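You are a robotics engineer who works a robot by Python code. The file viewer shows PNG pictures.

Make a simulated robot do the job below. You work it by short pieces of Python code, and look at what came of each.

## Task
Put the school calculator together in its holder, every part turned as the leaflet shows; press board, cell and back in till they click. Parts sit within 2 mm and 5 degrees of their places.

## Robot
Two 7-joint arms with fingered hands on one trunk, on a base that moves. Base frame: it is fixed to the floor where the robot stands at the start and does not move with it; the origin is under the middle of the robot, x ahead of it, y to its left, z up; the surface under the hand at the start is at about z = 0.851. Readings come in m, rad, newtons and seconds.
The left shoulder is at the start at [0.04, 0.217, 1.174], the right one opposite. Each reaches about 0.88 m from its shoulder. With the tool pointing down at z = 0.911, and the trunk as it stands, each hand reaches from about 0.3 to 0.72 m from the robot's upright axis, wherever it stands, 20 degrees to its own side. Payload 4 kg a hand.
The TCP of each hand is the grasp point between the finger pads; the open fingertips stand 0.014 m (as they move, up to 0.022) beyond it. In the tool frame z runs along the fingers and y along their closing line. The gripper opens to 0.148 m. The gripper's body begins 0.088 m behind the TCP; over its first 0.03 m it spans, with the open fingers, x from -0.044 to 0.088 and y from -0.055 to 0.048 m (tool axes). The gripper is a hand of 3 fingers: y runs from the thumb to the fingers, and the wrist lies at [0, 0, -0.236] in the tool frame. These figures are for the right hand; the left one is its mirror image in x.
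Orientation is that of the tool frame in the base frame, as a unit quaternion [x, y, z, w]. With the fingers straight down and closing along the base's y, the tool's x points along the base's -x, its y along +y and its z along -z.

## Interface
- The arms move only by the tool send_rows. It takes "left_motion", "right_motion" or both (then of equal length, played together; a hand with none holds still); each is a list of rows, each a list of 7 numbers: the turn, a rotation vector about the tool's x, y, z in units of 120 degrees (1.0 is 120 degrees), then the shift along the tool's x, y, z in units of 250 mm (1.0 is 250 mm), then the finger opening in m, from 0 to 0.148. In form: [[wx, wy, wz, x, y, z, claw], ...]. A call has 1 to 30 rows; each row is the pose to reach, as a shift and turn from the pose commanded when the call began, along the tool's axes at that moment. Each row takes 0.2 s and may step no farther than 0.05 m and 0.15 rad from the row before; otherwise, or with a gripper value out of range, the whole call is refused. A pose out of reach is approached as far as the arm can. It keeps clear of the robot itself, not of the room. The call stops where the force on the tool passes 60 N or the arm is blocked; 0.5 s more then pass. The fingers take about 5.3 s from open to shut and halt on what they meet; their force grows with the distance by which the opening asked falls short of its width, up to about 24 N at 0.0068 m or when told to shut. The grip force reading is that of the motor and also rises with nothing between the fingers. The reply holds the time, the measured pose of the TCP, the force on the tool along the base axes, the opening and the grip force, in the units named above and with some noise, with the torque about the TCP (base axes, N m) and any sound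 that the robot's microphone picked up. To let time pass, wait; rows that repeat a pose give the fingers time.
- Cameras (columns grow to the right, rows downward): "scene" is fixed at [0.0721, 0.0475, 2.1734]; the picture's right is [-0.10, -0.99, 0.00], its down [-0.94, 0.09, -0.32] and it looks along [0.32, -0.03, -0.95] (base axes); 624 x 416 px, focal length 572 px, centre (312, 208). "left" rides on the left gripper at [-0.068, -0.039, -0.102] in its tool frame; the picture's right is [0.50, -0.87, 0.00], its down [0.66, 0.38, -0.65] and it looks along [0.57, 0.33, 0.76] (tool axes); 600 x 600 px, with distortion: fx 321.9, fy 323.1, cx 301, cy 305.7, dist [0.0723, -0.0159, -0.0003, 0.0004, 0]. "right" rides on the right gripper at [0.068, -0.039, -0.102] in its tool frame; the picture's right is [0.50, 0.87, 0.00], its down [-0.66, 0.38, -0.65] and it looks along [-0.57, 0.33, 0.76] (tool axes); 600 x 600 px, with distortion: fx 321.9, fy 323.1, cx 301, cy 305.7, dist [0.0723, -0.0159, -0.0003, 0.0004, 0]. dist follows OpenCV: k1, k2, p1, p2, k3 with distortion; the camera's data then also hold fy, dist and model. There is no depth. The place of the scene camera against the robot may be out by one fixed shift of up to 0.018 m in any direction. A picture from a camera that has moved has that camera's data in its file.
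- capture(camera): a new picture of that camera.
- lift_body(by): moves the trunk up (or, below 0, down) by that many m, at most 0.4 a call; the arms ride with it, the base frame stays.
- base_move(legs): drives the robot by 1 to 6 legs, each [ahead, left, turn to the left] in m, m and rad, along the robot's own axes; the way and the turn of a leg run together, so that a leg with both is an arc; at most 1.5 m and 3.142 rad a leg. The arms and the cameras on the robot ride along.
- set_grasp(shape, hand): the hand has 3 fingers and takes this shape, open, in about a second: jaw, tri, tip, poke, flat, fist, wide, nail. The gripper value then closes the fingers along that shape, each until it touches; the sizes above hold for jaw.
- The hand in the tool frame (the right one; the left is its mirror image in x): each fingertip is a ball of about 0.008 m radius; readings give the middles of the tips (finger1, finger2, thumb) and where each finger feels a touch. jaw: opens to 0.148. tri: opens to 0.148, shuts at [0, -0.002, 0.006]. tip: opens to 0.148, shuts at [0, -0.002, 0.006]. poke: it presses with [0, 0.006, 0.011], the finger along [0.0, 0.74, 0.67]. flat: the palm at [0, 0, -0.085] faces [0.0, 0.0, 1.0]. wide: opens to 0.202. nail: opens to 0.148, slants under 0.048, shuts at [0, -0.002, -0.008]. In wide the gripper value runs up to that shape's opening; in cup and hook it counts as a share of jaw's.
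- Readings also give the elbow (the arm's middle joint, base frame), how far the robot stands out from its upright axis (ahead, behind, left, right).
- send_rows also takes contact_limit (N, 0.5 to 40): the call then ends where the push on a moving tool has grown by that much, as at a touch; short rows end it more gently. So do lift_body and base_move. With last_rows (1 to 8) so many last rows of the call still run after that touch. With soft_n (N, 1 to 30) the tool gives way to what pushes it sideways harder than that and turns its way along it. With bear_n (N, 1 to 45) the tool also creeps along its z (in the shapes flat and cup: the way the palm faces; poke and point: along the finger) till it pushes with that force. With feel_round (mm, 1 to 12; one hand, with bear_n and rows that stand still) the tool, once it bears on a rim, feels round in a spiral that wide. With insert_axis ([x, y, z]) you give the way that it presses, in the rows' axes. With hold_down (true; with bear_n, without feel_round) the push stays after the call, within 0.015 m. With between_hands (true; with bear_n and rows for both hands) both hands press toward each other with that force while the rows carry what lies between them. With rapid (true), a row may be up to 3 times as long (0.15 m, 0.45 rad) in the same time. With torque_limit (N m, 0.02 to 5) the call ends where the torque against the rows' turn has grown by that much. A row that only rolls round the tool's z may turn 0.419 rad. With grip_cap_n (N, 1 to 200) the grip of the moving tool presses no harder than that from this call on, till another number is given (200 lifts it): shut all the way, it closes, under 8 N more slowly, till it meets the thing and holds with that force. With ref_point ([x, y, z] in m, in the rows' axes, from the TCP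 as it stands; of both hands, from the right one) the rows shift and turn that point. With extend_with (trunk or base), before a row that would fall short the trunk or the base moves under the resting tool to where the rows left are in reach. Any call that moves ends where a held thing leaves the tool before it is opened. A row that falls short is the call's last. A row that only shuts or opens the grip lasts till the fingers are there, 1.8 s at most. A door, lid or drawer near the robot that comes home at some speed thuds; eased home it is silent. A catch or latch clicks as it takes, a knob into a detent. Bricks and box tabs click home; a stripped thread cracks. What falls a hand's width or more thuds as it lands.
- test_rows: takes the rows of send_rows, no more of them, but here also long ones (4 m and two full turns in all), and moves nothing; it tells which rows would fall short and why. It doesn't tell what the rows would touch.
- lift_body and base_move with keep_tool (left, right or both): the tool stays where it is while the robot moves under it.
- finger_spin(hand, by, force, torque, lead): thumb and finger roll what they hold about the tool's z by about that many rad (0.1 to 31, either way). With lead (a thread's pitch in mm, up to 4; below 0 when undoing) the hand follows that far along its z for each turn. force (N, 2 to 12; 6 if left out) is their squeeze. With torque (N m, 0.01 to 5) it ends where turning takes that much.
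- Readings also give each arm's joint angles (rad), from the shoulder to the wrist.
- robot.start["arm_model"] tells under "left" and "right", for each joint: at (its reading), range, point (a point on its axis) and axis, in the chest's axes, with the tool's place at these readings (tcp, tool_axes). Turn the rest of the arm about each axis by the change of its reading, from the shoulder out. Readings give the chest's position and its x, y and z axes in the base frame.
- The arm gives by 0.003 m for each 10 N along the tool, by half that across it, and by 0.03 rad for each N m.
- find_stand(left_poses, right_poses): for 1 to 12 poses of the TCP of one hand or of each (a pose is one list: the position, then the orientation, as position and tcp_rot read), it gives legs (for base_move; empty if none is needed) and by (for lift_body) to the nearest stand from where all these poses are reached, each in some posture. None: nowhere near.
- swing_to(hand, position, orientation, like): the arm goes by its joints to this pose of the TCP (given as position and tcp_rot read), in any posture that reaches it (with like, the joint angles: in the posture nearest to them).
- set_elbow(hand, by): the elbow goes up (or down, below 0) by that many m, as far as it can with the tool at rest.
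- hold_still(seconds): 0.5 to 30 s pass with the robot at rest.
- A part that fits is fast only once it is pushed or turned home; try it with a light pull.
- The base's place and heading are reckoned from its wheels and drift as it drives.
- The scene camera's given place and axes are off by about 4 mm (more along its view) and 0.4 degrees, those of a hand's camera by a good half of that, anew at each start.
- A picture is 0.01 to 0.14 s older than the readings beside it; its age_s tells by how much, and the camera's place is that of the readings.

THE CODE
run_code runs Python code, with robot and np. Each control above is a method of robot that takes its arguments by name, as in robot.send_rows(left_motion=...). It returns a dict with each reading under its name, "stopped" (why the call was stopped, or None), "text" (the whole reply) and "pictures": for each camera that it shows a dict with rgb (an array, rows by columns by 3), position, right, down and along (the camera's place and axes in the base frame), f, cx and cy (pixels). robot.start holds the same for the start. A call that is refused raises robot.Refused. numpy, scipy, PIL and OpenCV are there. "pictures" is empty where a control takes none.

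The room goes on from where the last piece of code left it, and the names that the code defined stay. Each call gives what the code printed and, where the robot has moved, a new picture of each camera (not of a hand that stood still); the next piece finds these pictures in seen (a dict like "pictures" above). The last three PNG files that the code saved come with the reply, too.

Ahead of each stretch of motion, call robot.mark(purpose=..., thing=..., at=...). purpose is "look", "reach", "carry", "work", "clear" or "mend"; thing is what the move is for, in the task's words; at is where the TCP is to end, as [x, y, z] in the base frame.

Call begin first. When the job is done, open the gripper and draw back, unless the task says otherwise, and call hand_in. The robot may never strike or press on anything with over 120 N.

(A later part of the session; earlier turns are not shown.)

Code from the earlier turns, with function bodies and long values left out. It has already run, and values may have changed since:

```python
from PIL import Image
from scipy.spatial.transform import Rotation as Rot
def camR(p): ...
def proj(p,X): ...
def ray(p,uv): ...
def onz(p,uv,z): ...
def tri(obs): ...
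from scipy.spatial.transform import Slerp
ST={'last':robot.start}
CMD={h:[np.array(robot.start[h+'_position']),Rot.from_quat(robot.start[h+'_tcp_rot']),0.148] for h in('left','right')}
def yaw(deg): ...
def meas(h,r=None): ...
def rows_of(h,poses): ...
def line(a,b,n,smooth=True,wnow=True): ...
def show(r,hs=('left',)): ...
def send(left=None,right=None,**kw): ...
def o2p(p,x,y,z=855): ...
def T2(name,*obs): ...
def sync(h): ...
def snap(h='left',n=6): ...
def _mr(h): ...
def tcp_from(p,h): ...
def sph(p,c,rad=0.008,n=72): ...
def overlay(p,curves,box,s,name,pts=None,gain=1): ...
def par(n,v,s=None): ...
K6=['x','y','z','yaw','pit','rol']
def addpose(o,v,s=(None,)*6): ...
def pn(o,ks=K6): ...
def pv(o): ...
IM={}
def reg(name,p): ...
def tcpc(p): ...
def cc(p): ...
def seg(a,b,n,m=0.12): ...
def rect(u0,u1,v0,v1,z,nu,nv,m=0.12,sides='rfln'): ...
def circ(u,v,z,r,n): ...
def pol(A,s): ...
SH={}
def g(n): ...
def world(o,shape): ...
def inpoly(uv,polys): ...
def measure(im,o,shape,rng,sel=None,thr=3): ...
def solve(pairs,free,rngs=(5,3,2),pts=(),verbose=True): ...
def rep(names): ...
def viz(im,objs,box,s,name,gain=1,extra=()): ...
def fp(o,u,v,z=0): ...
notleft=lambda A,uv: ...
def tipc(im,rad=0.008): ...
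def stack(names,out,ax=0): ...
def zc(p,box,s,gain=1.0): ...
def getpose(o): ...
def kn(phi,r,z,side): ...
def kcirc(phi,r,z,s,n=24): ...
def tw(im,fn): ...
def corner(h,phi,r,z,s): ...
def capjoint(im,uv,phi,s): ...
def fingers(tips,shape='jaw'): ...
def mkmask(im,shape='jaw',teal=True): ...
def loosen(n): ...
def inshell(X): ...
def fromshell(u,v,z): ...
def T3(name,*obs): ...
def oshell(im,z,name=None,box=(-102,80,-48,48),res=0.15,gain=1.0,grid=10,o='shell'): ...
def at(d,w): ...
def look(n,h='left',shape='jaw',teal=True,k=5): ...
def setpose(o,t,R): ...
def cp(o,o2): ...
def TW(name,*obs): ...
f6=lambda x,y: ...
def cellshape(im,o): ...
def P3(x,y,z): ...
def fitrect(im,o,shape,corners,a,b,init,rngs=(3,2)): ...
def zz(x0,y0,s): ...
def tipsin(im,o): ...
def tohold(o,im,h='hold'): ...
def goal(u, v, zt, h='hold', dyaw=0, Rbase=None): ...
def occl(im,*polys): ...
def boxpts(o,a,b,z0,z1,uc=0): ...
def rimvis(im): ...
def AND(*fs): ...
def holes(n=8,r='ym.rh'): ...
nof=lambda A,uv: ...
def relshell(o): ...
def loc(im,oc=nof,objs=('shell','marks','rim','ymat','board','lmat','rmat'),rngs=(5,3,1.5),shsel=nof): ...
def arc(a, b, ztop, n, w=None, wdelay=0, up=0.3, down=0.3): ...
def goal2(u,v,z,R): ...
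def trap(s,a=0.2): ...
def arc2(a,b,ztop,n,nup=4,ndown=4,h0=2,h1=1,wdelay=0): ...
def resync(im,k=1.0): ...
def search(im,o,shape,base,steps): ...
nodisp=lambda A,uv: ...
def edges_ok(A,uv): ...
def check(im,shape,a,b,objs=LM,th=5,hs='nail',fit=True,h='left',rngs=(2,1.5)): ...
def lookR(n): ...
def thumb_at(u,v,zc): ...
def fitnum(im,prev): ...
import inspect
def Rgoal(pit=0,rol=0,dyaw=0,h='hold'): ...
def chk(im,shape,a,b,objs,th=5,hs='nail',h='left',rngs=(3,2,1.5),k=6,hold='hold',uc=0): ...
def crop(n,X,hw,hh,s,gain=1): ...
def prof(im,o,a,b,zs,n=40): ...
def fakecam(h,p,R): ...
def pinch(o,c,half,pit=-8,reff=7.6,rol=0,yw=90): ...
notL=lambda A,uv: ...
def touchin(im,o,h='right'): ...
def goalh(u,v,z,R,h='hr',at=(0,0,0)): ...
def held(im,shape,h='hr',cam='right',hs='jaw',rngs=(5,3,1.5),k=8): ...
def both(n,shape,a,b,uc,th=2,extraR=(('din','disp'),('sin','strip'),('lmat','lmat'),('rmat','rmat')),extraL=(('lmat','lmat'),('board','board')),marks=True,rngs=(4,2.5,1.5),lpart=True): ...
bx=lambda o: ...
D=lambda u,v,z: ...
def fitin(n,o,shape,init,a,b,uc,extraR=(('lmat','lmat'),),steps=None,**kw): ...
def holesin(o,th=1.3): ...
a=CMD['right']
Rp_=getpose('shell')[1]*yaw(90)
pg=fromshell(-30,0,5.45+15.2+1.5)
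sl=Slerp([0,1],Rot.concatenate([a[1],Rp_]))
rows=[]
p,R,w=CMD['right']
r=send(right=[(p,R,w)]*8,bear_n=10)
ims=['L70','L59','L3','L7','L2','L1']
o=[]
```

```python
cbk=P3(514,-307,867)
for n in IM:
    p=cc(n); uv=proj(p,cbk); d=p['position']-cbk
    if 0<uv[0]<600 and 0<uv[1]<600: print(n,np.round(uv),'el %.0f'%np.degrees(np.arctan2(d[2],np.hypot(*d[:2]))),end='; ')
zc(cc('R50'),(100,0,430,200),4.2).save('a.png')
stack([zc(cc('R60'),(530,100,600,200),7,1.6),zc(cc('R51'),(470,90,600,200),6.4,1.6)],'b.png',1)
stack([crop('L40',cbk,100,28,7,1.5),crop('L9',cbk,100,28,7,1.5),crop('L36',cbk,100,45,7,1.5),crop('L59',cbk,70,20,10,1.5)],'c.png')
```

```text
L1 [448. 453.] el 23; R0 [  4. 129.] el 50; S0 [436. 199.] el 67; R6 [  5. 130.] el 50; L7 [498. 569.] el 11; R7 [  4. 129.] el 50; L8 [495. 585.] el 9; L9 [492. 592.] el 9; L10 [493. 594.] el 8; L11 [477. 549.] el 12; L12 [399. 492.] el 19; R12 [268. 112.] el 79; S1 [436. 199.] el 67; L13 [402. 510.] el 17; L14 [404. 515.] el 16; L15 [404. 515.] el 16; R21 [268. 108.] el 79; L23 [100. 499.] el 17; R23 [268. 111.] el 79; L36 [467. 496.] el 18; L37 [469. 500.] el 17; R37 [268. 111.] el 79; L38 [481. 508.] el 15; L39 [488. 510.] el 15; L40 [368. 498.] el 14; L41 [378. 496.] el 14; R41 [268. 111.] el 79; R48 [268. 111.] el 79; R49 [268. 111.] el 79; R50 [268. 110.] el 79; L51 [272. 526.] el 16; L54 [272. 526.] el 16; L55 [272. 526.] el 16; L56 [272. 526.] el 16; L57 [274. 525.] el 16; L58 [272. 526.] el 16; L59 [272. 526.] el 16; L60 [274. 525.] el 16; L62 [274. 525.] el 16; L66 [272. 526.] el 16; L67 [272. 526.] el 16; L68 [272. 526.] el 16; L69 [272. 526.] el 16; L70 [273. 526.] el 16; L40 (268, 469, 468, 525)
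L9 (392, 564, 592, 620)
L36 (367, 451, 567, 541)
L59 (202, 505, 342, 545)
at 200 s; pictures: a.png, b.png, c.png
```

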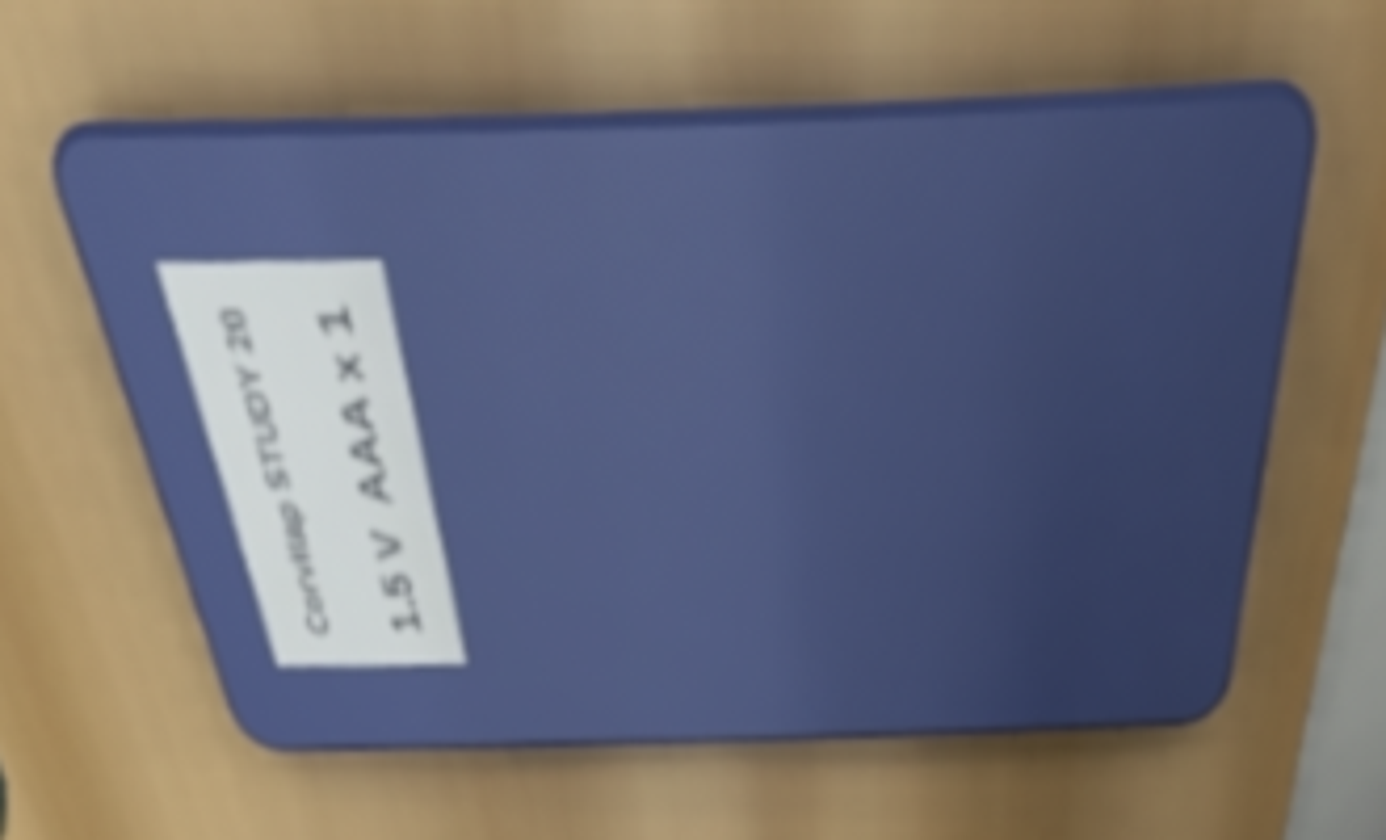

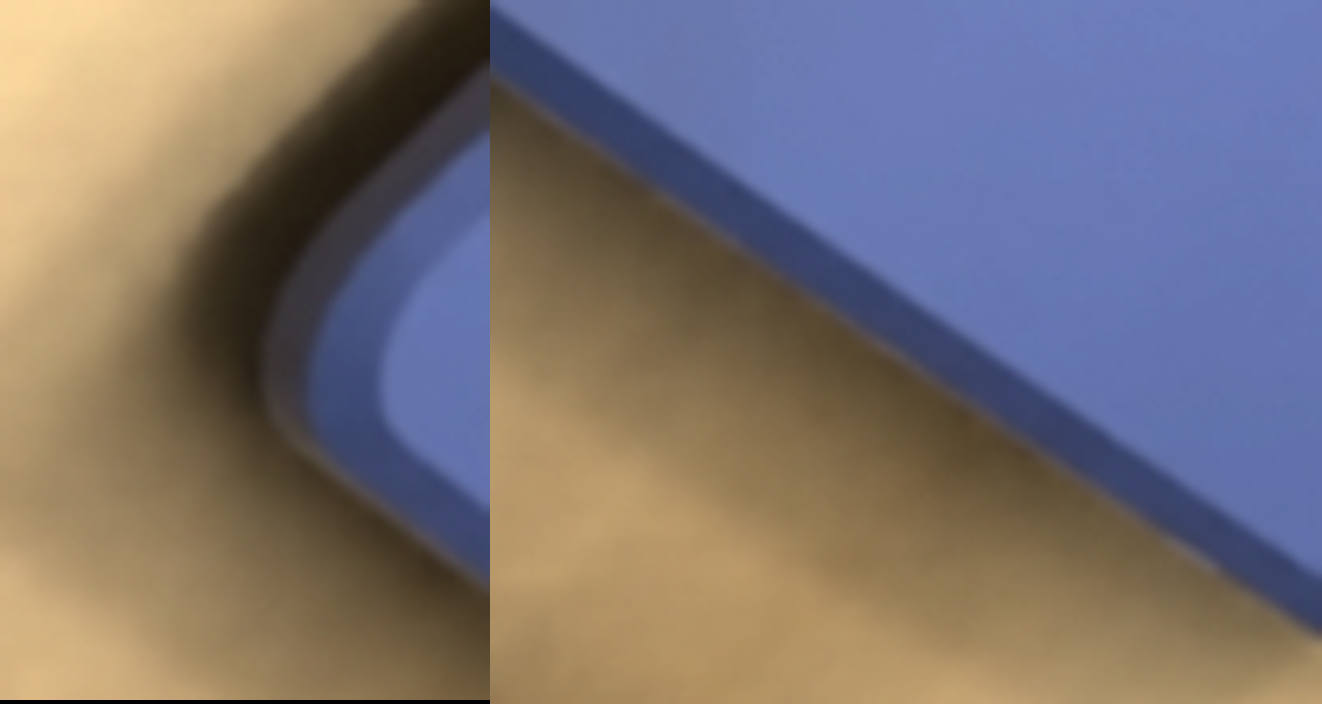

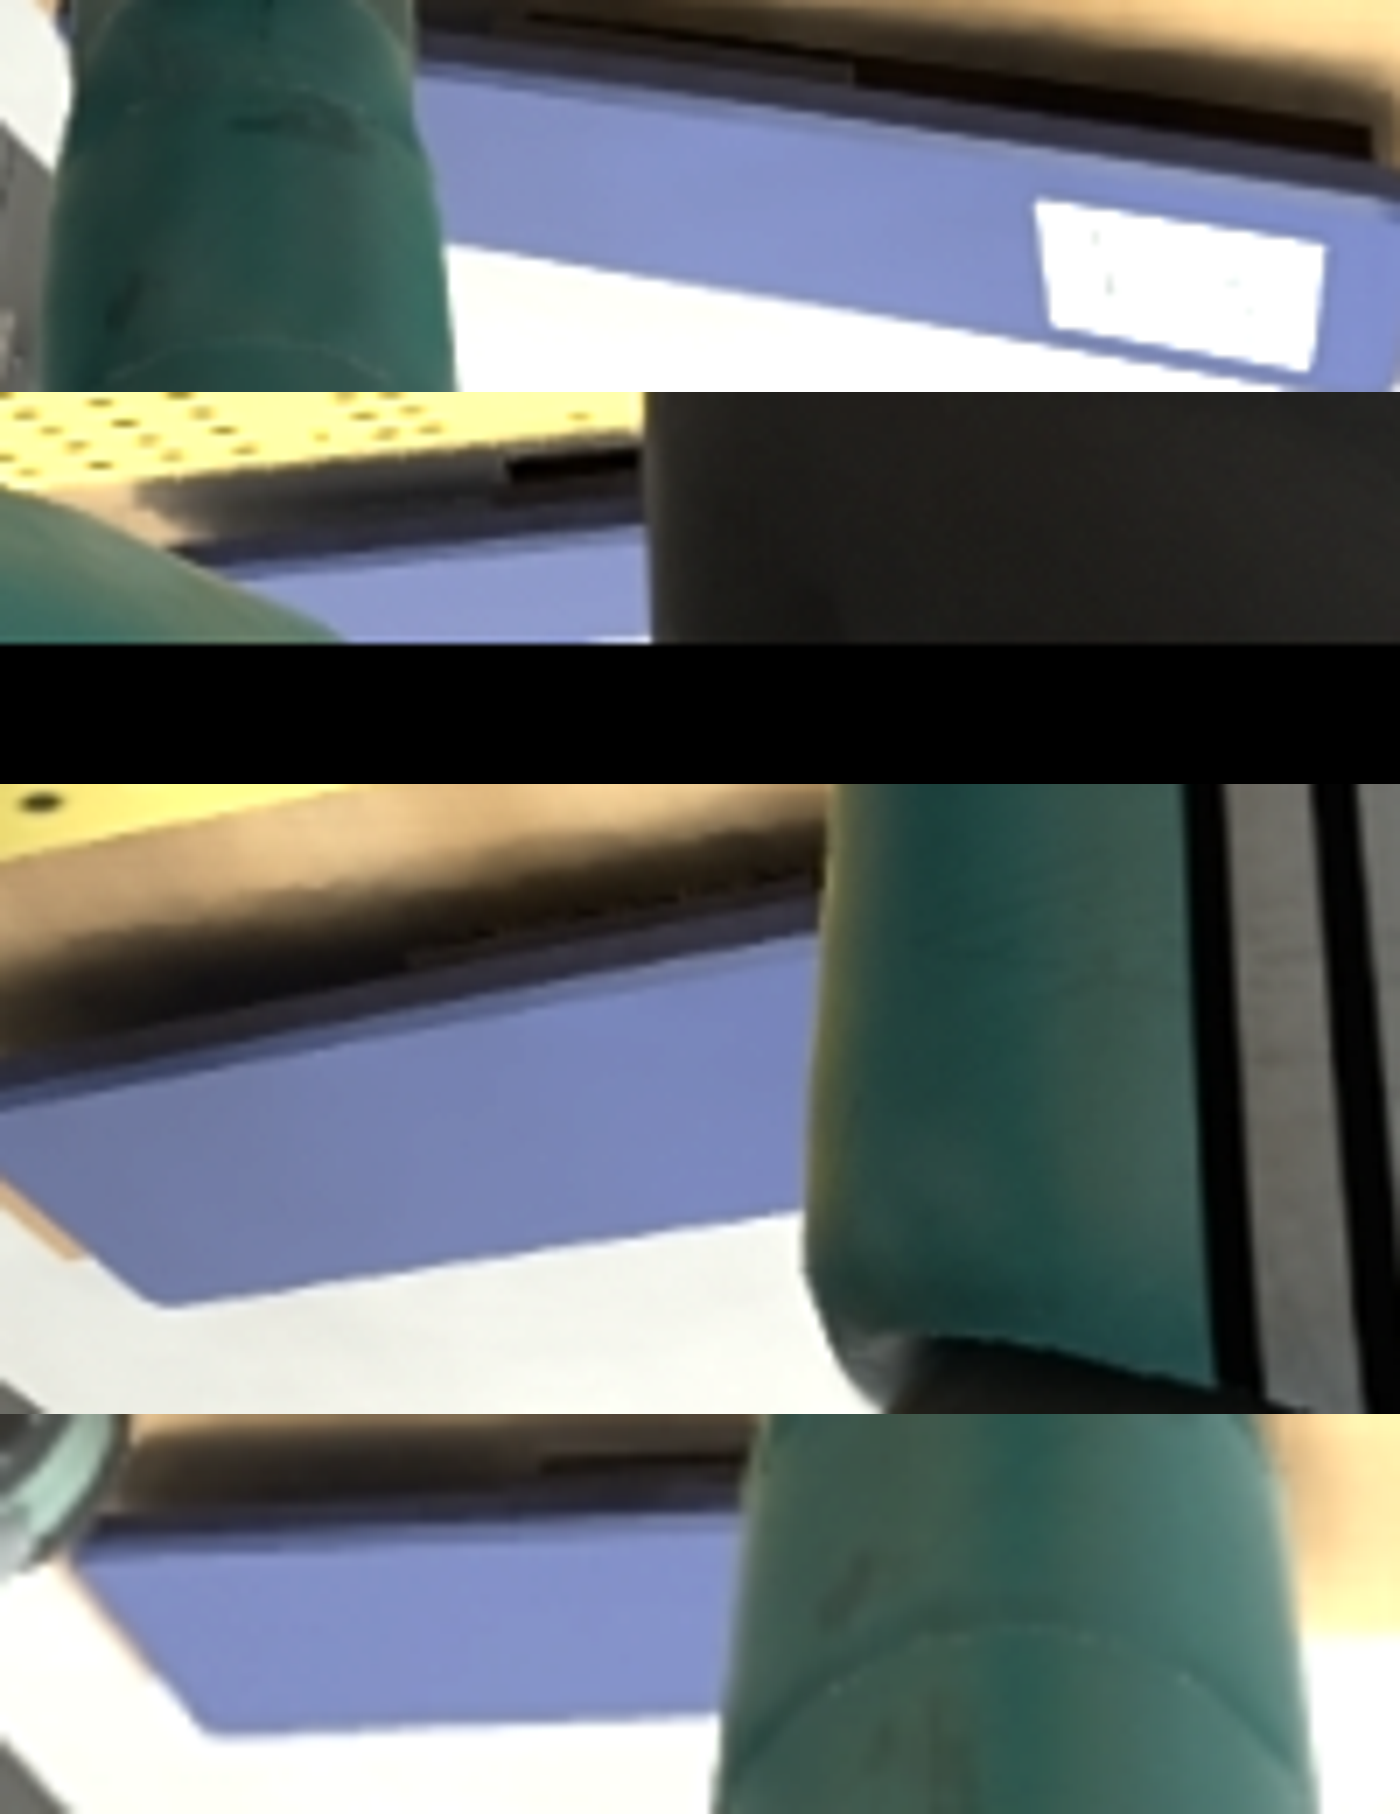

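```python
for k,v,s in(('a',83.3,1),('b',39.1,1),('c',1.5,1),('hc',2,1),('H',5,2),('l0',46,None),('l1',73,None),('lw',26,None)): par('bk.'+k,v,s)
SH['label']=lambda: pol(rect(g('bk.l0'),g('bk.l1'),-g('bk.lw'),g('bk.lw'),0.05,8,14,0.08),1)
def backshape(im,o,sep=3.0):
    key='back:'+im+':'+o; p=cc(im); t,R=getpose(o); c=R.inv().apply(p['position']-t)*1000
    def lv(i,s):
        d=g('bk.c') if i==0 else 0; z=[0,-g('bk.hc'),-g('bk.H')][i]
        return rect(-g('bk.a')+d,g('bk.a')-d,-g('bk.b')+d,g('bk.b')-d,z,30,12,0.06 if s in 'rl' else 0.14,s)
    sel=[]
    for s,n in dict(r=(0,-1),f=(1,0),l=(0,1),n=(-1,0)).items():
        L=[lv(i,s) for i in range(3)]; U=[proj(p,t+R.apply(A[:,:3]/1000)) for A in L]
        tn=proj(p,t+R.apply((L[0][:,:3]+L[0][:,3:6]*.1)/1000))-U[0]; tn/=np.linalg.norm(tn,axis=1)[:,None]+1e-12; nn=-np.stack([tn[:,1],-tn[:,0]],1)
        d1=((U[1]-U[0])*nn).sum(1); d2=((U[2]-U[1])*nn).sum(1)
        sel+=[(0,s,(d1>sep)|(d1<0)),(1,s,((d1>sep)&((d2>sep)|(d2<0)))|((d1>0)&(d2<0)&(d1<1))),(2,s,(d2>sep)&(d1>0))]
    SH[key]=lambda: np.vstack([pol(np.vstack([lv(i,s)[m] for i,s,m in sel]),0),SH['label']()]); return key
addpose('back',[514,-307,868,1.5,0,0],[None]*4+[1,1])
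Z=zz(100,0,4.2); Z2=zz(268,469,7)
gl=lambda k,s=1:(lambda: s*g('bk.'+k))
pts=[('R50',fp('back',gl('l1'),gl('lw',-1)),Z(156,261),.5),('R50',fp('back',gl('l0'),gl('lw',-1)),Z(383,259),.5),('R50',fp('back',gl('l0'),gl('lw')),Z(467,665),.5),('R50',fp('back',gl('l1'),gl('lw')),Z(278,667),.5),
 ('L40',fp('back',gl('l0'),gl('lw')),Z2(1035,199),.5),('L40',fp('back',gl('l1'),gl('lw')),Z2(1326,246),.5),('L40',fp('back',gl('l1'),gl('lw',-1)),Z2(1310,373),.5),('L40',fp('back',gl('l0'),gl('lw',-1)),Z2(1052,324),.5)]
X=[tri([(cc('R50'),pts[i][2]),(cc('L40'),pts[j][2])]) for i,j in((0,6),(1,7),(2,4),(3,5))]; print([(np.round(x[0]*1000,1),x[1]) for x in X])
zt=np.mean([x[0][2] for x in X]); E=[onz(cc('R50'),Z(*q),zt-0.002) for q in((150,460),(1275,420))]; print(E)
lc=np.mean([x[0] for x in X],0); dv=X[2][0]+X[3][0]-X[0][0]-X[1][0]; yw=np.arctan2(-dv[0],dv[1]); eu=np.array([np.cos(yw),np.sin(yw),0]); off=((E[0]+E[1])/2-lc)@eu
setpose('back',lc+off*eu,Rot.from_euler('z',yw)); solve([],['bk.l0','bk.l1','bk.lw'],rngs=(5,),pts=pts,verbose=False)
ims=['R50','R51','R60','R0','L36','L40','L59','L14','L23','R48']
for it in range(2):
    solve([(n,'back',backshape(n,'back')) for n in ims],pn('back')+['bk.'+k for k in('a','b','c','hc','H','l0','l1','lw')],rngs=(3,2) if it==0 else (1.5,))
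rep(pn('back')+['bk.'+k for k in('a','b','c','hc','H','l0','l1','lw')])
viz('R50',[('back',backshape('R50','back'))],(100,0,430,200),4,'a.png')
viz('R60',[('back',backshape('R60','back'))],(530,100,600,200),6,'t.png',1.6); viz('R51',[('back',backshape('R51','back'))],(400,30,600,200),4,'u.png',1.6); viz('L40',[('back',backshape('L40','back'))],(320,460,490,535),8,'v.png',1.6)
stack(['t.png','u.png'],'w.png',1); stack(['w.png','v.png'],'b.png'); Image.open('a.png').save('c.png')
```

```text
[(array([ 586.6, -329.6,  868.4]), [array([-0.8,  0. ]), array([-0.5, -0.3])]), (array([ 556.2, -330.2,  868.1]), [array([-0.6, -0. ]), array([-0.4, -0.2])]), (array([ 555. , -279.6,  867.9]), [array([-0.1,  0. ]), array([-0.1, -0. ])]), (array([ 585.6, -278.9,  867.9]), [array([-0.4,  0. ]), array([-0.3, -0.2])])]
[array([ 0.5963, -0.3065,  0.8661]), array([ 0.4301, -0.3113,  0.8661])]
R50/back:R50:back n=55 med=0.23; R51/back:R51:back n=17 med=0.05; R60/back:R60:back n=0 med=-1.00; R0/back:R0:back n=16 med=0.29; L36/back:L36:back n=39 med=0.12; L40/back:L40:back n=44 med=0.08; L59/back:L59:back n=21 med=0.25; L14/back:L14:back n=56 med=0.05; L23/back:L23:back n=15 med=0.09; R48/back:R48:back n=81 med=0.17
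R50/back:R50:back n=91 med=0.35; R51/back:R51:back n=17 med=0.05; R60/back:R60:back n=0 med=-1.00; R0/back:R0:back n=2 med=0.26; L36/back:L36:back n=40 med=0.14; L40/back:L40:back n=28 med=0.07; L59/back:L59:back n=21 med=0.24; L14/back:L14:back n=54 med=0.06; L23/back:L23:back n=15 med=0.14; R48/back:R48:back n=91 med=0.24
back.x=513.78(0.07), back.y=-306.34(0.08), back.z=867.87(0.04), back.yaw=1.50(0.05), back.pit=-0.11(0.04), back.rol=0.12(0.07), bk.a=83.10(0.07), bk.b=39.13(0.10), bk.c=1.38(0.06), bk.hc=1.75(0.07), bk.H=5.18(0.07), bk.l0=41.80(0.10), bk.l1=72.24(0.10), bk.lw=25.17(0.07)
at 200 s; pictures: w.png, b.png, c.png
```

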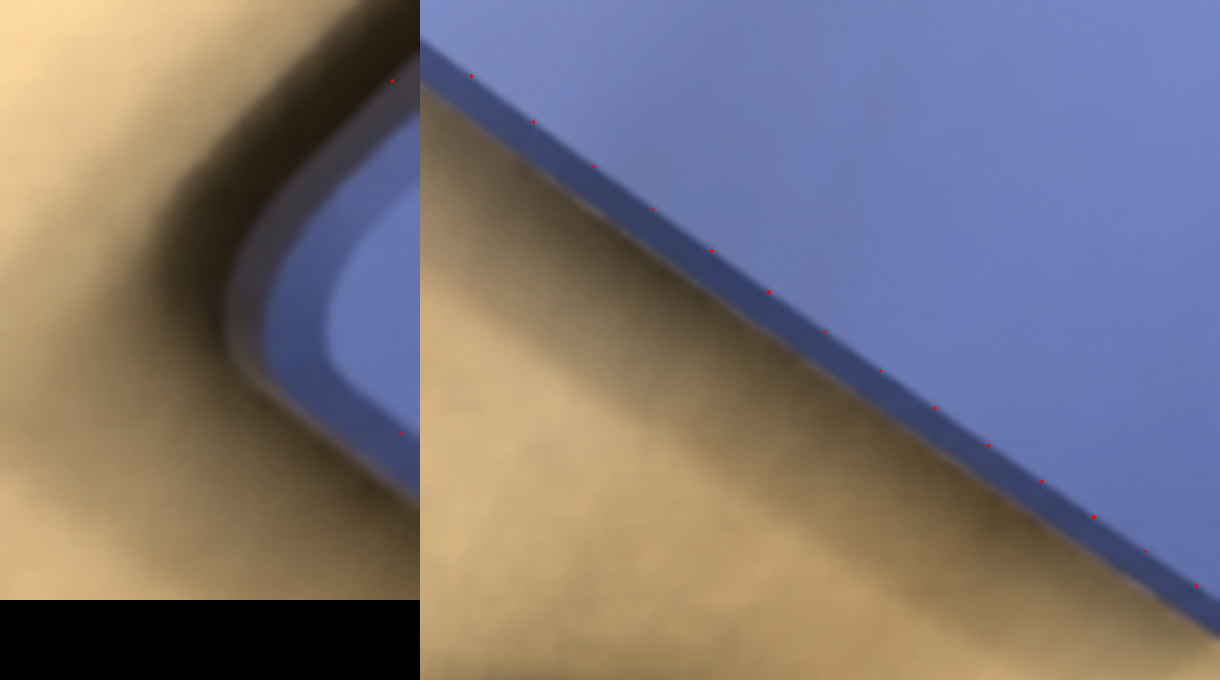

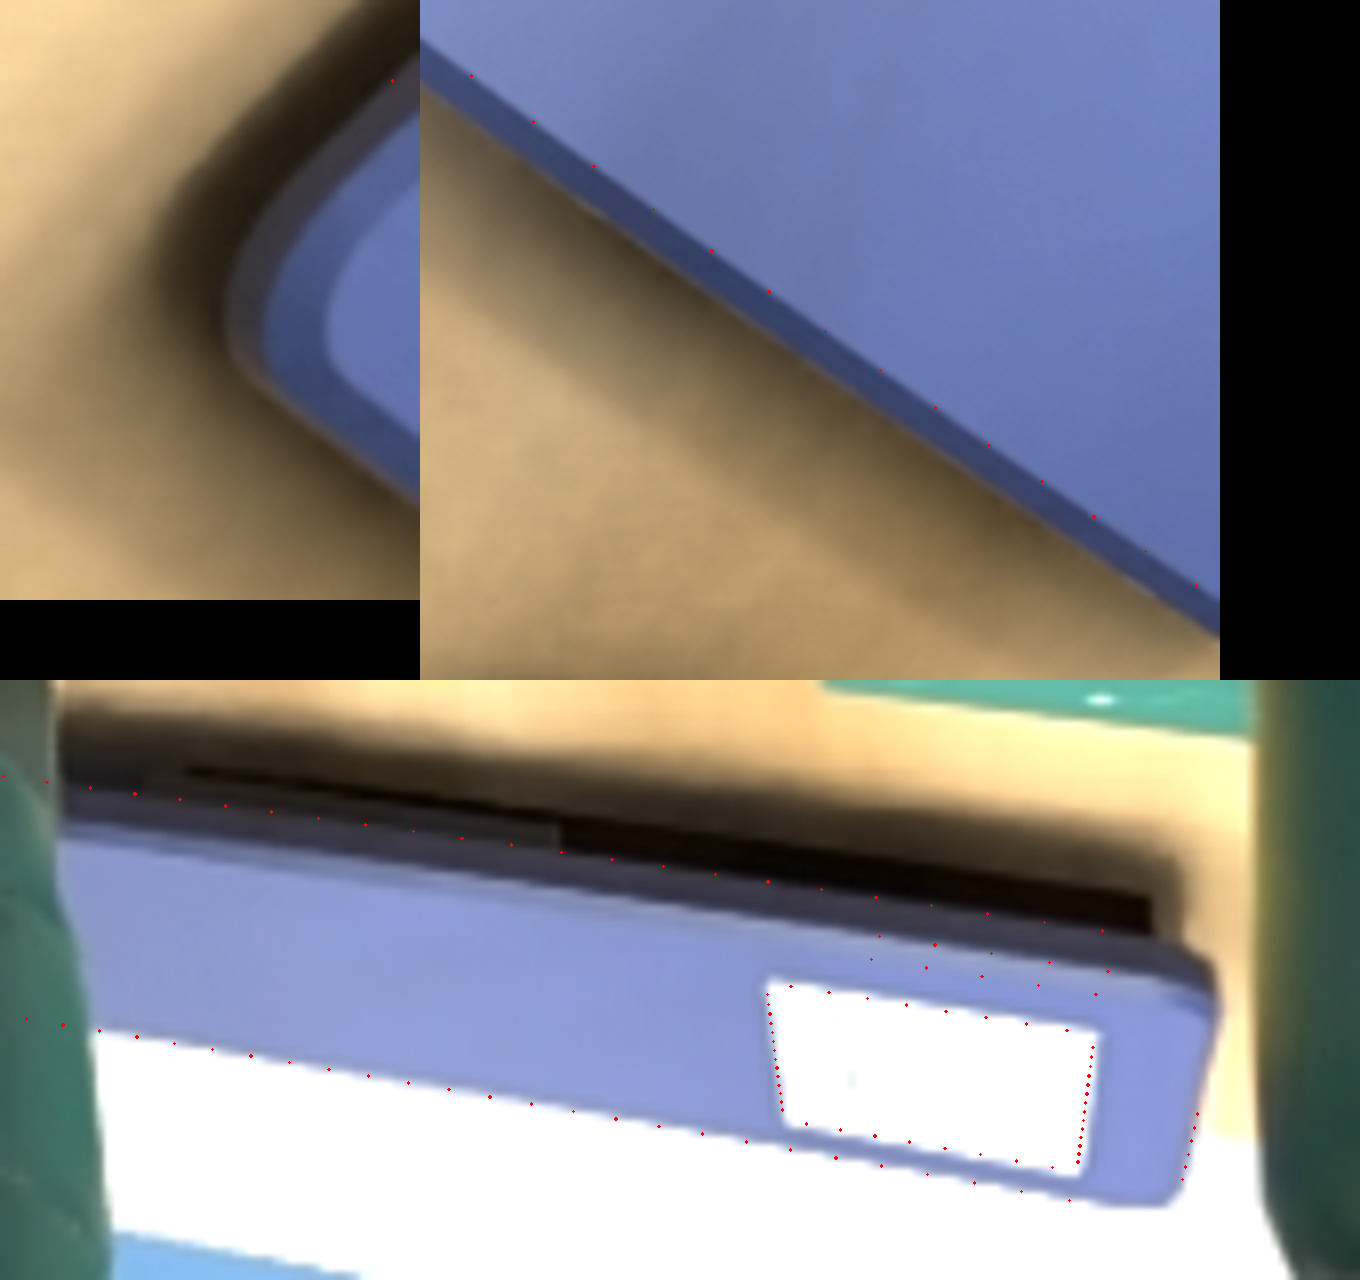

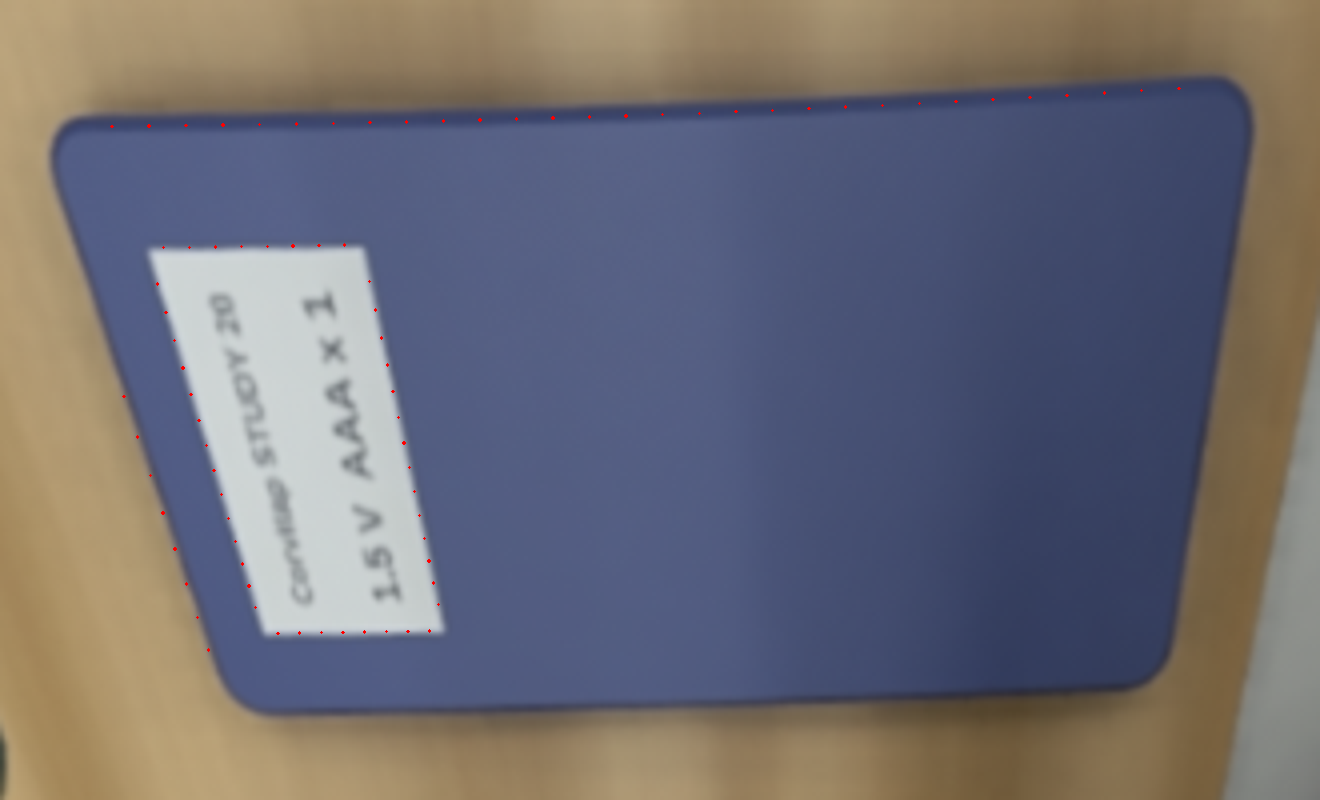

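```python
src=inspect.getsource(backshape).replace("sel+=[(0,s,(d1>sep)|(d1<0)),(1,s,((d1>sep)&((d2>sep)|(d2<0)))|((d1>0)&(d2<0)&(d1<1))),(2,s,(d2>sep)&(d1>0))]","sel+=[(0,s,(d1>sep+1)|(d1<=0)),(1,s,(d1>0)&((d2<=1)|((d2>sep)&(d1>sep)))),(2,s,(d2>sep)&(d1>0))]")
exec(src)
def rr(a,b,r,z,n=5):
    out=[]
    for (su,sv),a0 in(((1,1),0),((-1,1),90),((-1,-1),180),((1,-1),270)):
        t=np.radians(a0+np.linspace(0,90,n)); out.append(np.stack([su*(a-r)+r*np.cos(t),sv*(b-r)+r*np.sin(t),0*t+z,-np.sin(t),np.cos(t),0*t],1))
    return np.vstack(out)
par('bk.r',6,2)
SH['bkc']=lambda: pol(np.vstack([rr(g('bk.a')-g('bk.c'),g('bk.b')-g('bk.c'),g('bk.r')-g('bk.c'),0,9),rr(g('bk.a'),g('bk.b'),g('bk.r'),-g('bk.hc'),9),rr(g('bk.a'),g('bk.b'),g('bk.r'),-g('bk.H'),9)[:6]]),0)
ims=['R50','R51','R60','R0','L36','L40','L59','L14','L23']
for it in range(2):
    solve([(n,'back',backshape(n,'back')) for n in ims]+[('R60','back','bkc'),('R62','back','bkc')],pn('back')+['bk.'+k for k in('a','b','c','hc','H','l0','l1','lw','r')],rngs=(2.5,2) if it==0 else (1.5,))
rep(pn('back')+['bk.'+k for k in('a','b','c','hc','H','l0','l1','lw','r')])
viz('R50',[('back',backshape('R50','back'))],(100,0,430,200),4,'a.png')
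t,R=getpose('back')
for n,zf,qs in(('L40',zz(320,460,8),[(558,142),(558,168),(145,92)]),('L36',zz(367,451,7),[(407,955-784)])):
    for q in qs:
        p=cc(n); d=R.inv().apply(ray(p,zf(*q))); c=R.inv().apply(p['position']-t); print(n,np.round((c+d*(0.0365-c[1])/d[1])*1000,1))
```

```text
R50/back:R50:back n=128 med=0.11; R51/back:R51:back n=21 med=0.17; R60/back:R60:back n=1 med=0.13; R0/back:R0:back n=2 med=0.18; L36/back:L36:back n=29 med=0.13; L40/back:L40:back n=28 med=0.08; L59/back:L59:back n=21 med=0.21; L14/back:L14:back n=41 med=0.07; L23/back:L23:back n=15 med=0.20; R60/bkc n=23 med=0.34; R62/bkc n=24 med=0.23
R50/back:R50:back n=157 med=0.10; R51/back:R51:back n=22 med=0.16; R60/back:R60:back n=1 med=0.11; R0/back:R0:back n=2 med=0.16; L36/back:L36:back n=30 med=0.14; L40/back:L40:back n=37 med=0.09; L59/back:L59:back n=21 med=0.25; L14/back:L14:back n=43 med=0.05; L23/back:L23:back n=15 med=0.19; R60/bkc n=23 med=0.32; R62/bkc n=24 med=0.21
back.x=513.74(0.05), back.y=-306.07(0.02), back.z=868.00(0.05), back.yaw=1.45(0.02), back.pit=-0.07(0.03), back.rol=0.14(0.08), bk.a=83.20(0.06), bk.b=39.04(0.03), bk.c=1.58(0.04), bk.hc=1.85(0.10), bk.H=5.25(0.10), bk.l0=41.70(0.12), bk.l1=72.14(0.12), bk.lw=25.16(0.08), bk.r=7.61(0.17)
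L40 [22.2 36.5 -8.9]
L40 [22.2 36.5 -6.4]
L40 [-22.4  36.5  -8.4]
L36 [-21.7  36.5  -8.2]
at 200 s; pictures: a.png
```

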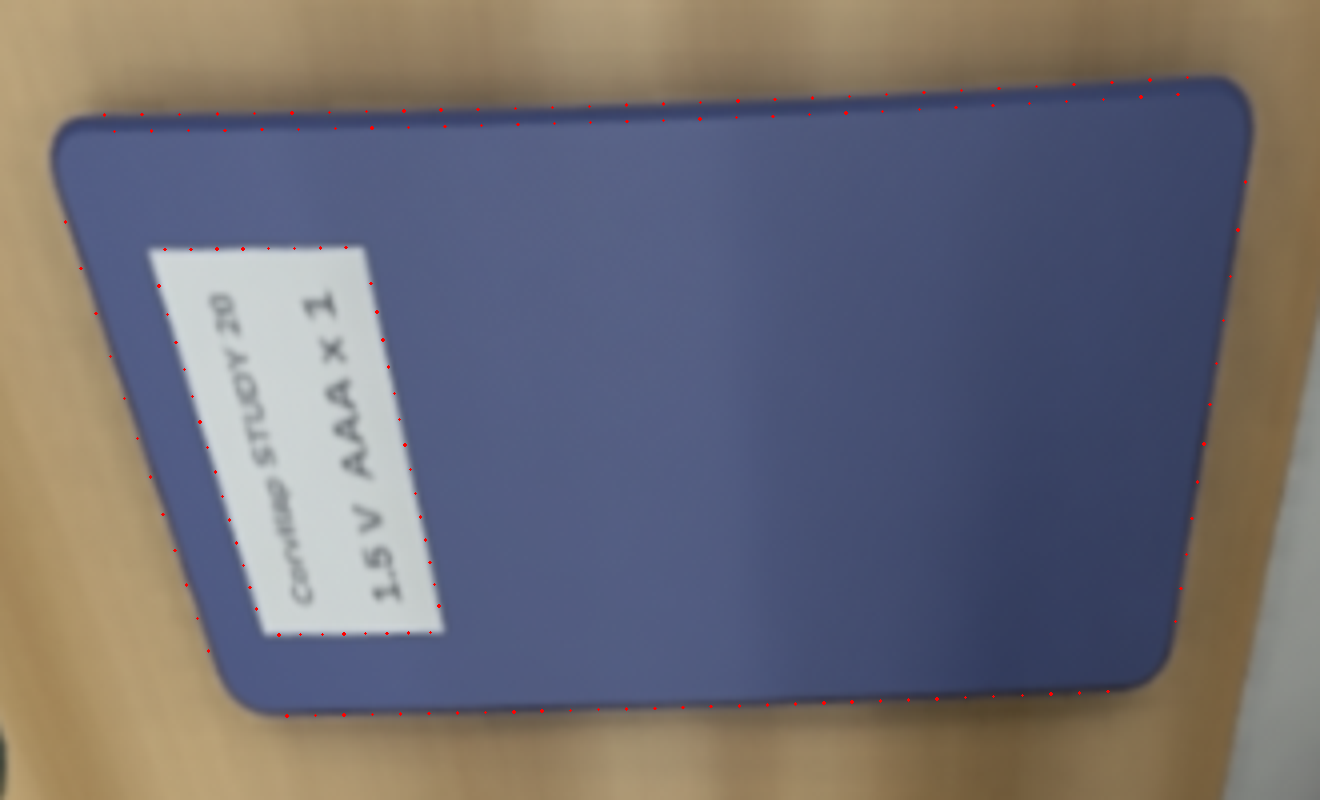

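```python
pc,Rc=pinch('cell',(-0.6,0.4,-0.2),22.0,pit=0,reff=6.8); pk,Rk=pinch('back',(-0.5,0,-3.5),39.04,pit=-14,reff=6.8); print(pc,pk)
robot.mark(purpose='reach',thing='cell',at=list(map(float,pc)))
ST['last']=robot.set_grasp(shape='jaw',hand='left'); show(ST['last'],('left','right'))
resync('L70',0.7); resync('R70',0.7); CMD['left'][2]=0.148
n=21
Rp=arc2(CMD['right'],(pk+P3(0,0,1.5),Rk,0.100),0.915,n,nup=4,ndown=6,h0=2,h1=3,wdelay=1)
a=CMD['left']; sl=Slerp([0,1],Rot.concatenate([a[1],Rc])); Lp=[]
for i in range(1,n+1):
    h=trap(i/16,0.3); p=a[0]*(1-h)+pc*h; p[2]=a[0][2]+(pc[2]-a[0][2])*trap((i-3)/(n-3),0.35); Lp.append((p,sl(min(h,1)),0.060))
r=send(left=Lp,right=Rp)
look('R71','right',teal=False,k=10); look('L71','left',teal=False,k=8)
viz('L71',[('cell',cellshape('L71','cell')),('shell','rim'),('lmat','lmat')],(0,100,600,600),2,'a.png',extra=tipc('L71',0.0068))
viz('R71',[('back',backshape('R71','back')),('shell','rim'),('rmat','rmat')],(0,0,600,600),1.6,'b.png',extra=tipc('R71',0.0068))
```

```text
[0.6323 0.1879 0.8737] [ 0.5375 -0.3055  0.8768]
t 200.9 stopped: None
left pos [0.5954 0.1549 0.9253] ypr [115.07  -0.51   0.05] cmd [0.595 0.155 0.925] F [-0.4, 0.7, -0.2] T [0.0, -0.01, -0.04] w 0.1423 g 0.1
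  tips [[-0.0692, 0.0401, 0.0073], [0.0697, 0.0393, 0.0064], [-0.0006, -0.0814, 0.006]]
right pos [ 0.5047 -0.0453  0.8852] ypr [91.3  -0.48 -0.17] cmd [ 0.5047 -0.0452  0.8852] F [-1.5, 2.0, 9.7] T [0.08, 0.03, 0.01] w 0.0001 g 2.2
  tips [[0.0079, 0.0044, 0.006], [-0.006, 0.0046, 0.0068], [-0.0003, -0.006, 0.0067]]
t 206.0 stopped: None
left pos [0.6321 0.1875 0.8731] ypr [91.78 -0.08 -0.24] cmd [0.6323 0.1879 0.8737] F [-0.5, 0.1, -0.7] T [-0.01, -0.02, 0.0] w 0.0606 g 0.1
  tips [[-0.0323, 0.0187, 0.0056], [0.0335, 0.0198, 0.0057], [0.0003, -0.0374, 0.0056]]
right pos [ 0.5377 -0.3065  0.8757] ypr [ 91.48  -0.06 -14.05] cmd [ 0.5375 -0.3055  0.8783] F [-0.3, -0.8, 2.9] T [0.1, 0.11, 0.04] w 0.0982 g 0.0
  tips [[0.05, 0.0293, 0.0061], [-0.0496, 0.0288, 0.0061], [0.0003, -0.0579, 0.0059]]
   right_touch : [[0.0504, 0.0344, 0.0147], [-0.0501, 0.035, 0.0148], None]
   left joints allow a turn about the tool's z of : [3.142, -3.142]
   right joints allow a turn about the tool's z of : [2.967, -3.665]
at 206 s; pictures: scene, right, left, a.png, b.png
```

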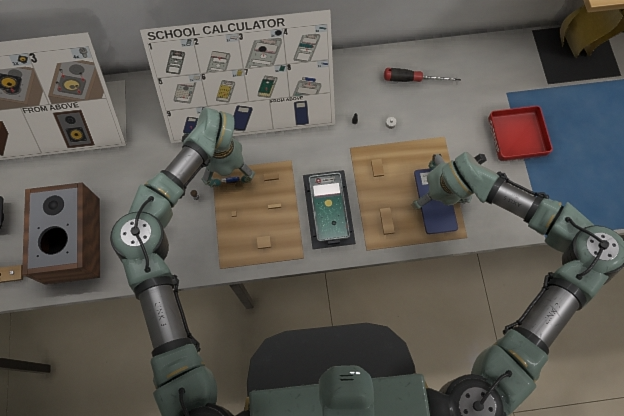

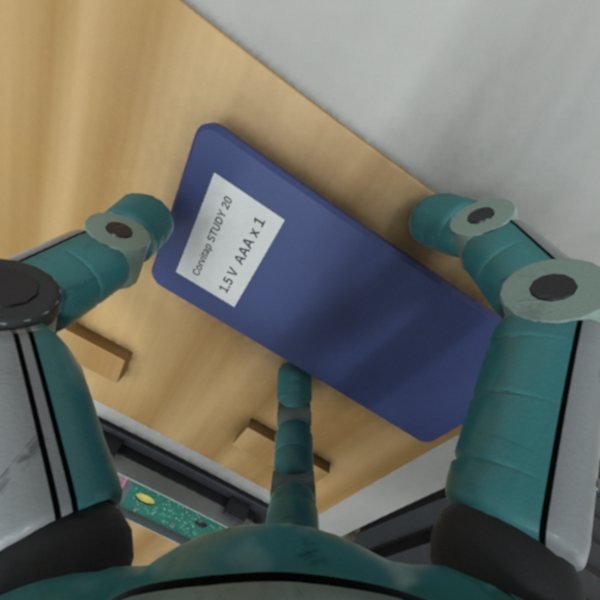

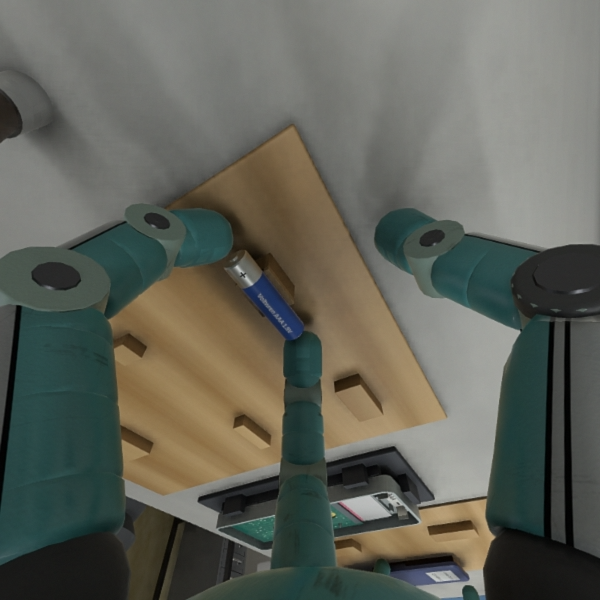

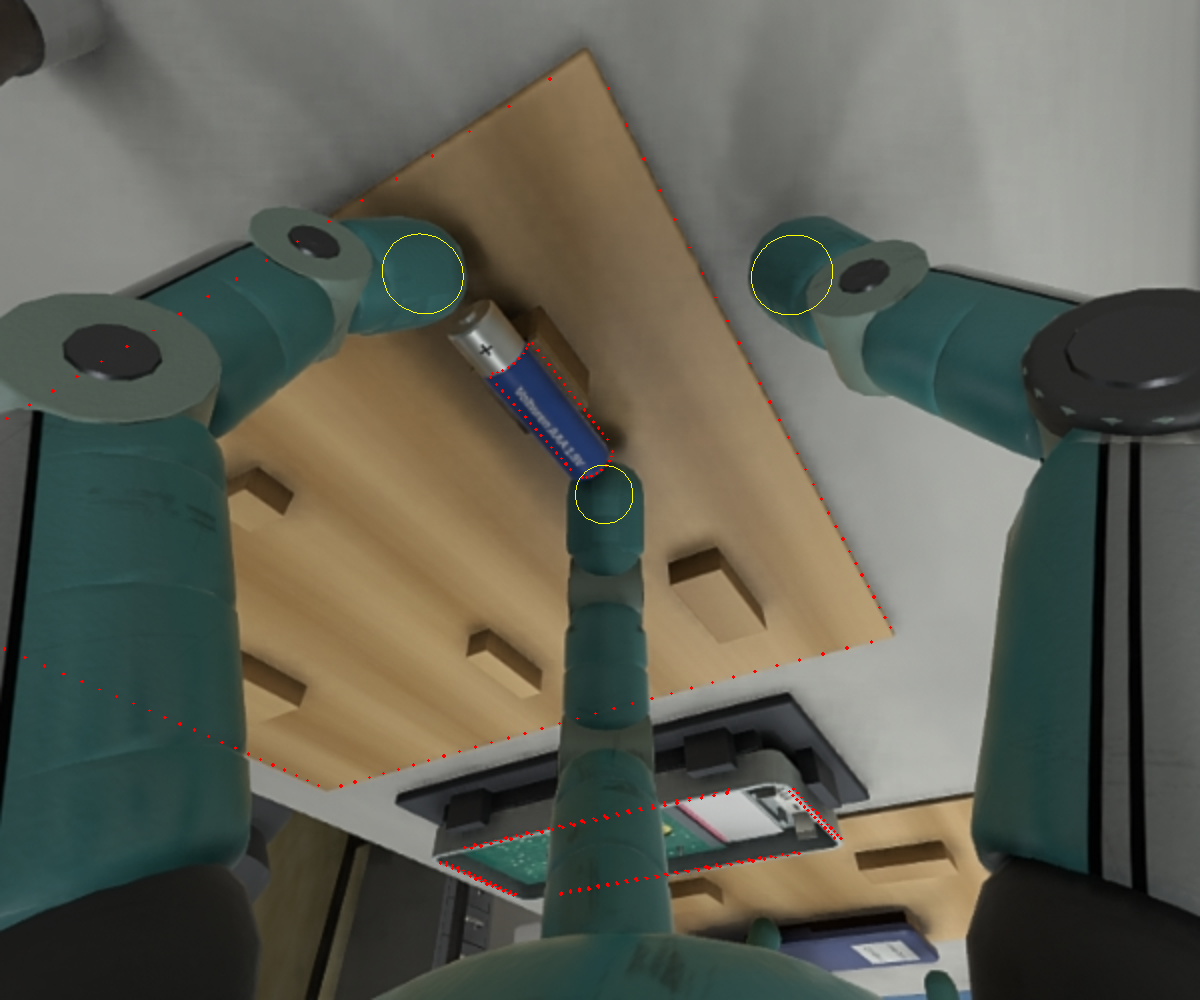

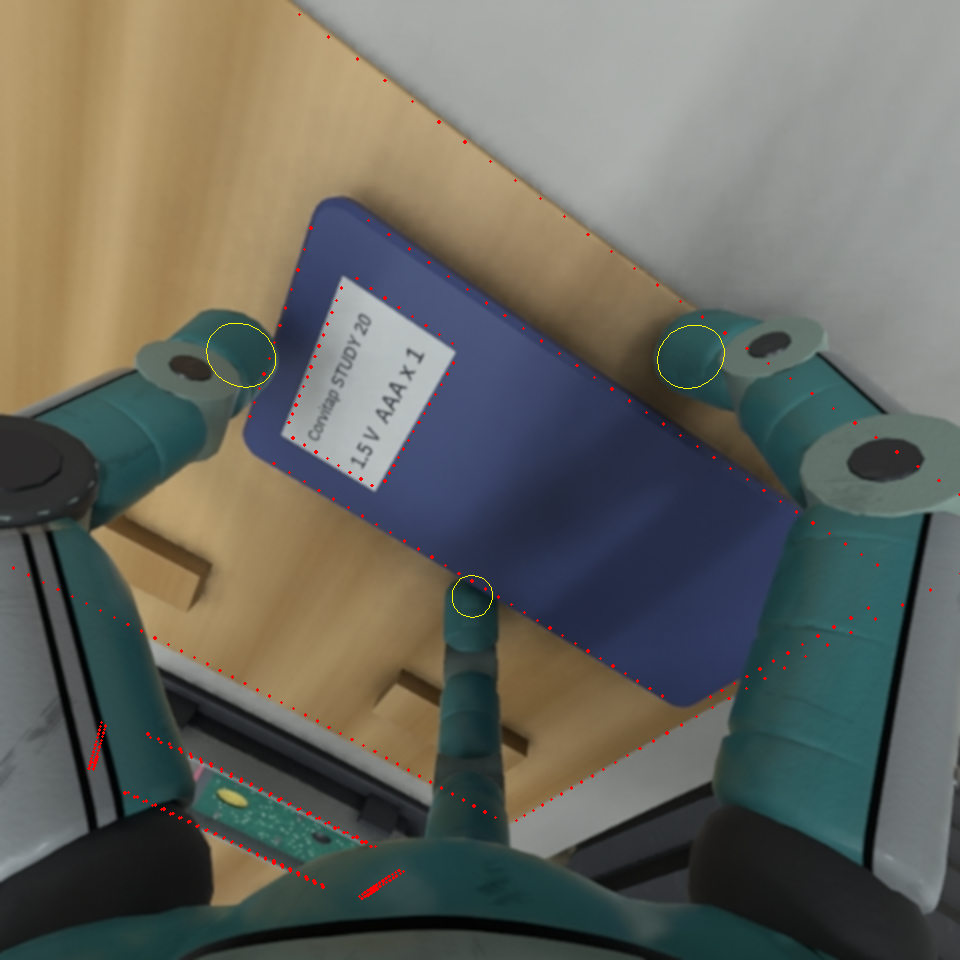

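```python
solve([('L71','cell',cellshape('L71','cell')),('L71','lmat','lmat'),('L71','shell','rim',edges_ok)],pn('L71'),rngs=(4,2,1.5)); rep(pn('L71')); print(tipsin('L71','cell'))
ims=['L71','L70','L59','L3','L7','L2','L1','L18']
solve([(n,'cell',cellshape(n,'cell')) for n in ims]+[(n,'lmat','lmat') for n in ims],pn('cell',K6[:4])+['ce.r','ce.b']+pn('L71')+pn('L7')+pn('L18')+pn('L3'),rngs=(2,1.5)); rep(pn('cell',K6[:4])+['ce.r','ce.b']+pn('L71')); print(tipsin('L71','cell'))
t,R=getpose('cell'); an=np.linspace(0,2*np.pi,30)
ring=lambda o,v,r: getpose(o)[0]+getpose(o)[1].apply(np.stack([r*np.cos(an),0*an+v,r*np.sin(an)],1)/1000)
viz('L71',[('cell',cellshape('L71','cell'))],(180,200,340,380),7,'a.png',1.3,extra=tipc('L71',0.0068)+[ring('cell',21.5,5.25),ring('cell',23,1.8)])
solve([('R71','back',backshape('R71','back')),('R71','rmat','rmat')],pn('R71'),rngs=(4,2,1.5)); rep(pn('R71')); print(tipsin('R71','back'))
```

```text
L71/cell:L71:cell n=40 med=0.14; L71/lmat n=55 med=0.11; L71/rim n=49 med=0.15
L71.x=0.37(0.04), L71.y=-0.65(0.05), L71.z=-1.45(0.10), L71.yaw=-0.02(0.02), L71.pit=-0.03(0.03), L71.rol=-0.22(0.03)
[[ -2.2  32.   -1.4]
 [ -3.3 -33.8  -1.4]
 [ 53.9  -0.5  -1.2]]
L71/cell:L71:cell n=41 med=0.21; L70/cell:L70:cell n=50 med=0.14; L59/cell:L59:cell n=50 med=0.11; L3/cell:L3:cell n=50 med=0.24; L7/cell:L7:cell n=50 med=0.11; L2/cell:L2:cell n=50 med=0.26; L1/cell:L1:cell n=50 med=0.15; L18/cell:L18:cell n=2 med=0.88; L71/lmat n=55 med=0.08; L70/lmat n=58 med=0.11; L59/lmat n=56 med=0.11; L3/lmat n=46 med=0.10; L7/lmat n=40 med=0.09; L2/lmat n=78 med=0.17; L1/lmat n=104 med=0.10; L18/lmat n=56 med=0.09
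cell.x=616.26(0.02), cell.y=187.17(0.05), cell.z=868.26(0.11), cell.yaw=1.65(0.06), ce.r=5.21(0.01), ce.b=11.35(0.04), L71.x=0.39(0.04), L71.y=-0.58(0.05), L71.z=-1.07(0.17), L71.yaw=-0.02(0.03), L71.pit=-0.06(0.05), L71.rol=-0.15(0.05)
[[ -2.2  31.9  -1.4]
 [ -3.2 -33.9  -1.5]
 [ 53.9  -0.6  -1.2]]
R71/back:R71:back n=66 med=0.42; R71/rmat n=34 med=0.19
R71.x=-0.35(0.07), R71.y=0.51(0.06), R71.z=-1.60(0.13), R71.yaw=0.25(0.06), R71.pit=0.15(0.07), R71.rol=-0.06(0.05)
[[ -3.  -51.1  -6.5]
 [ -3.   48.5  -6.6]
 [ 81.3  -0.9  14.5]]
at 206 s; pictures: a.png
```

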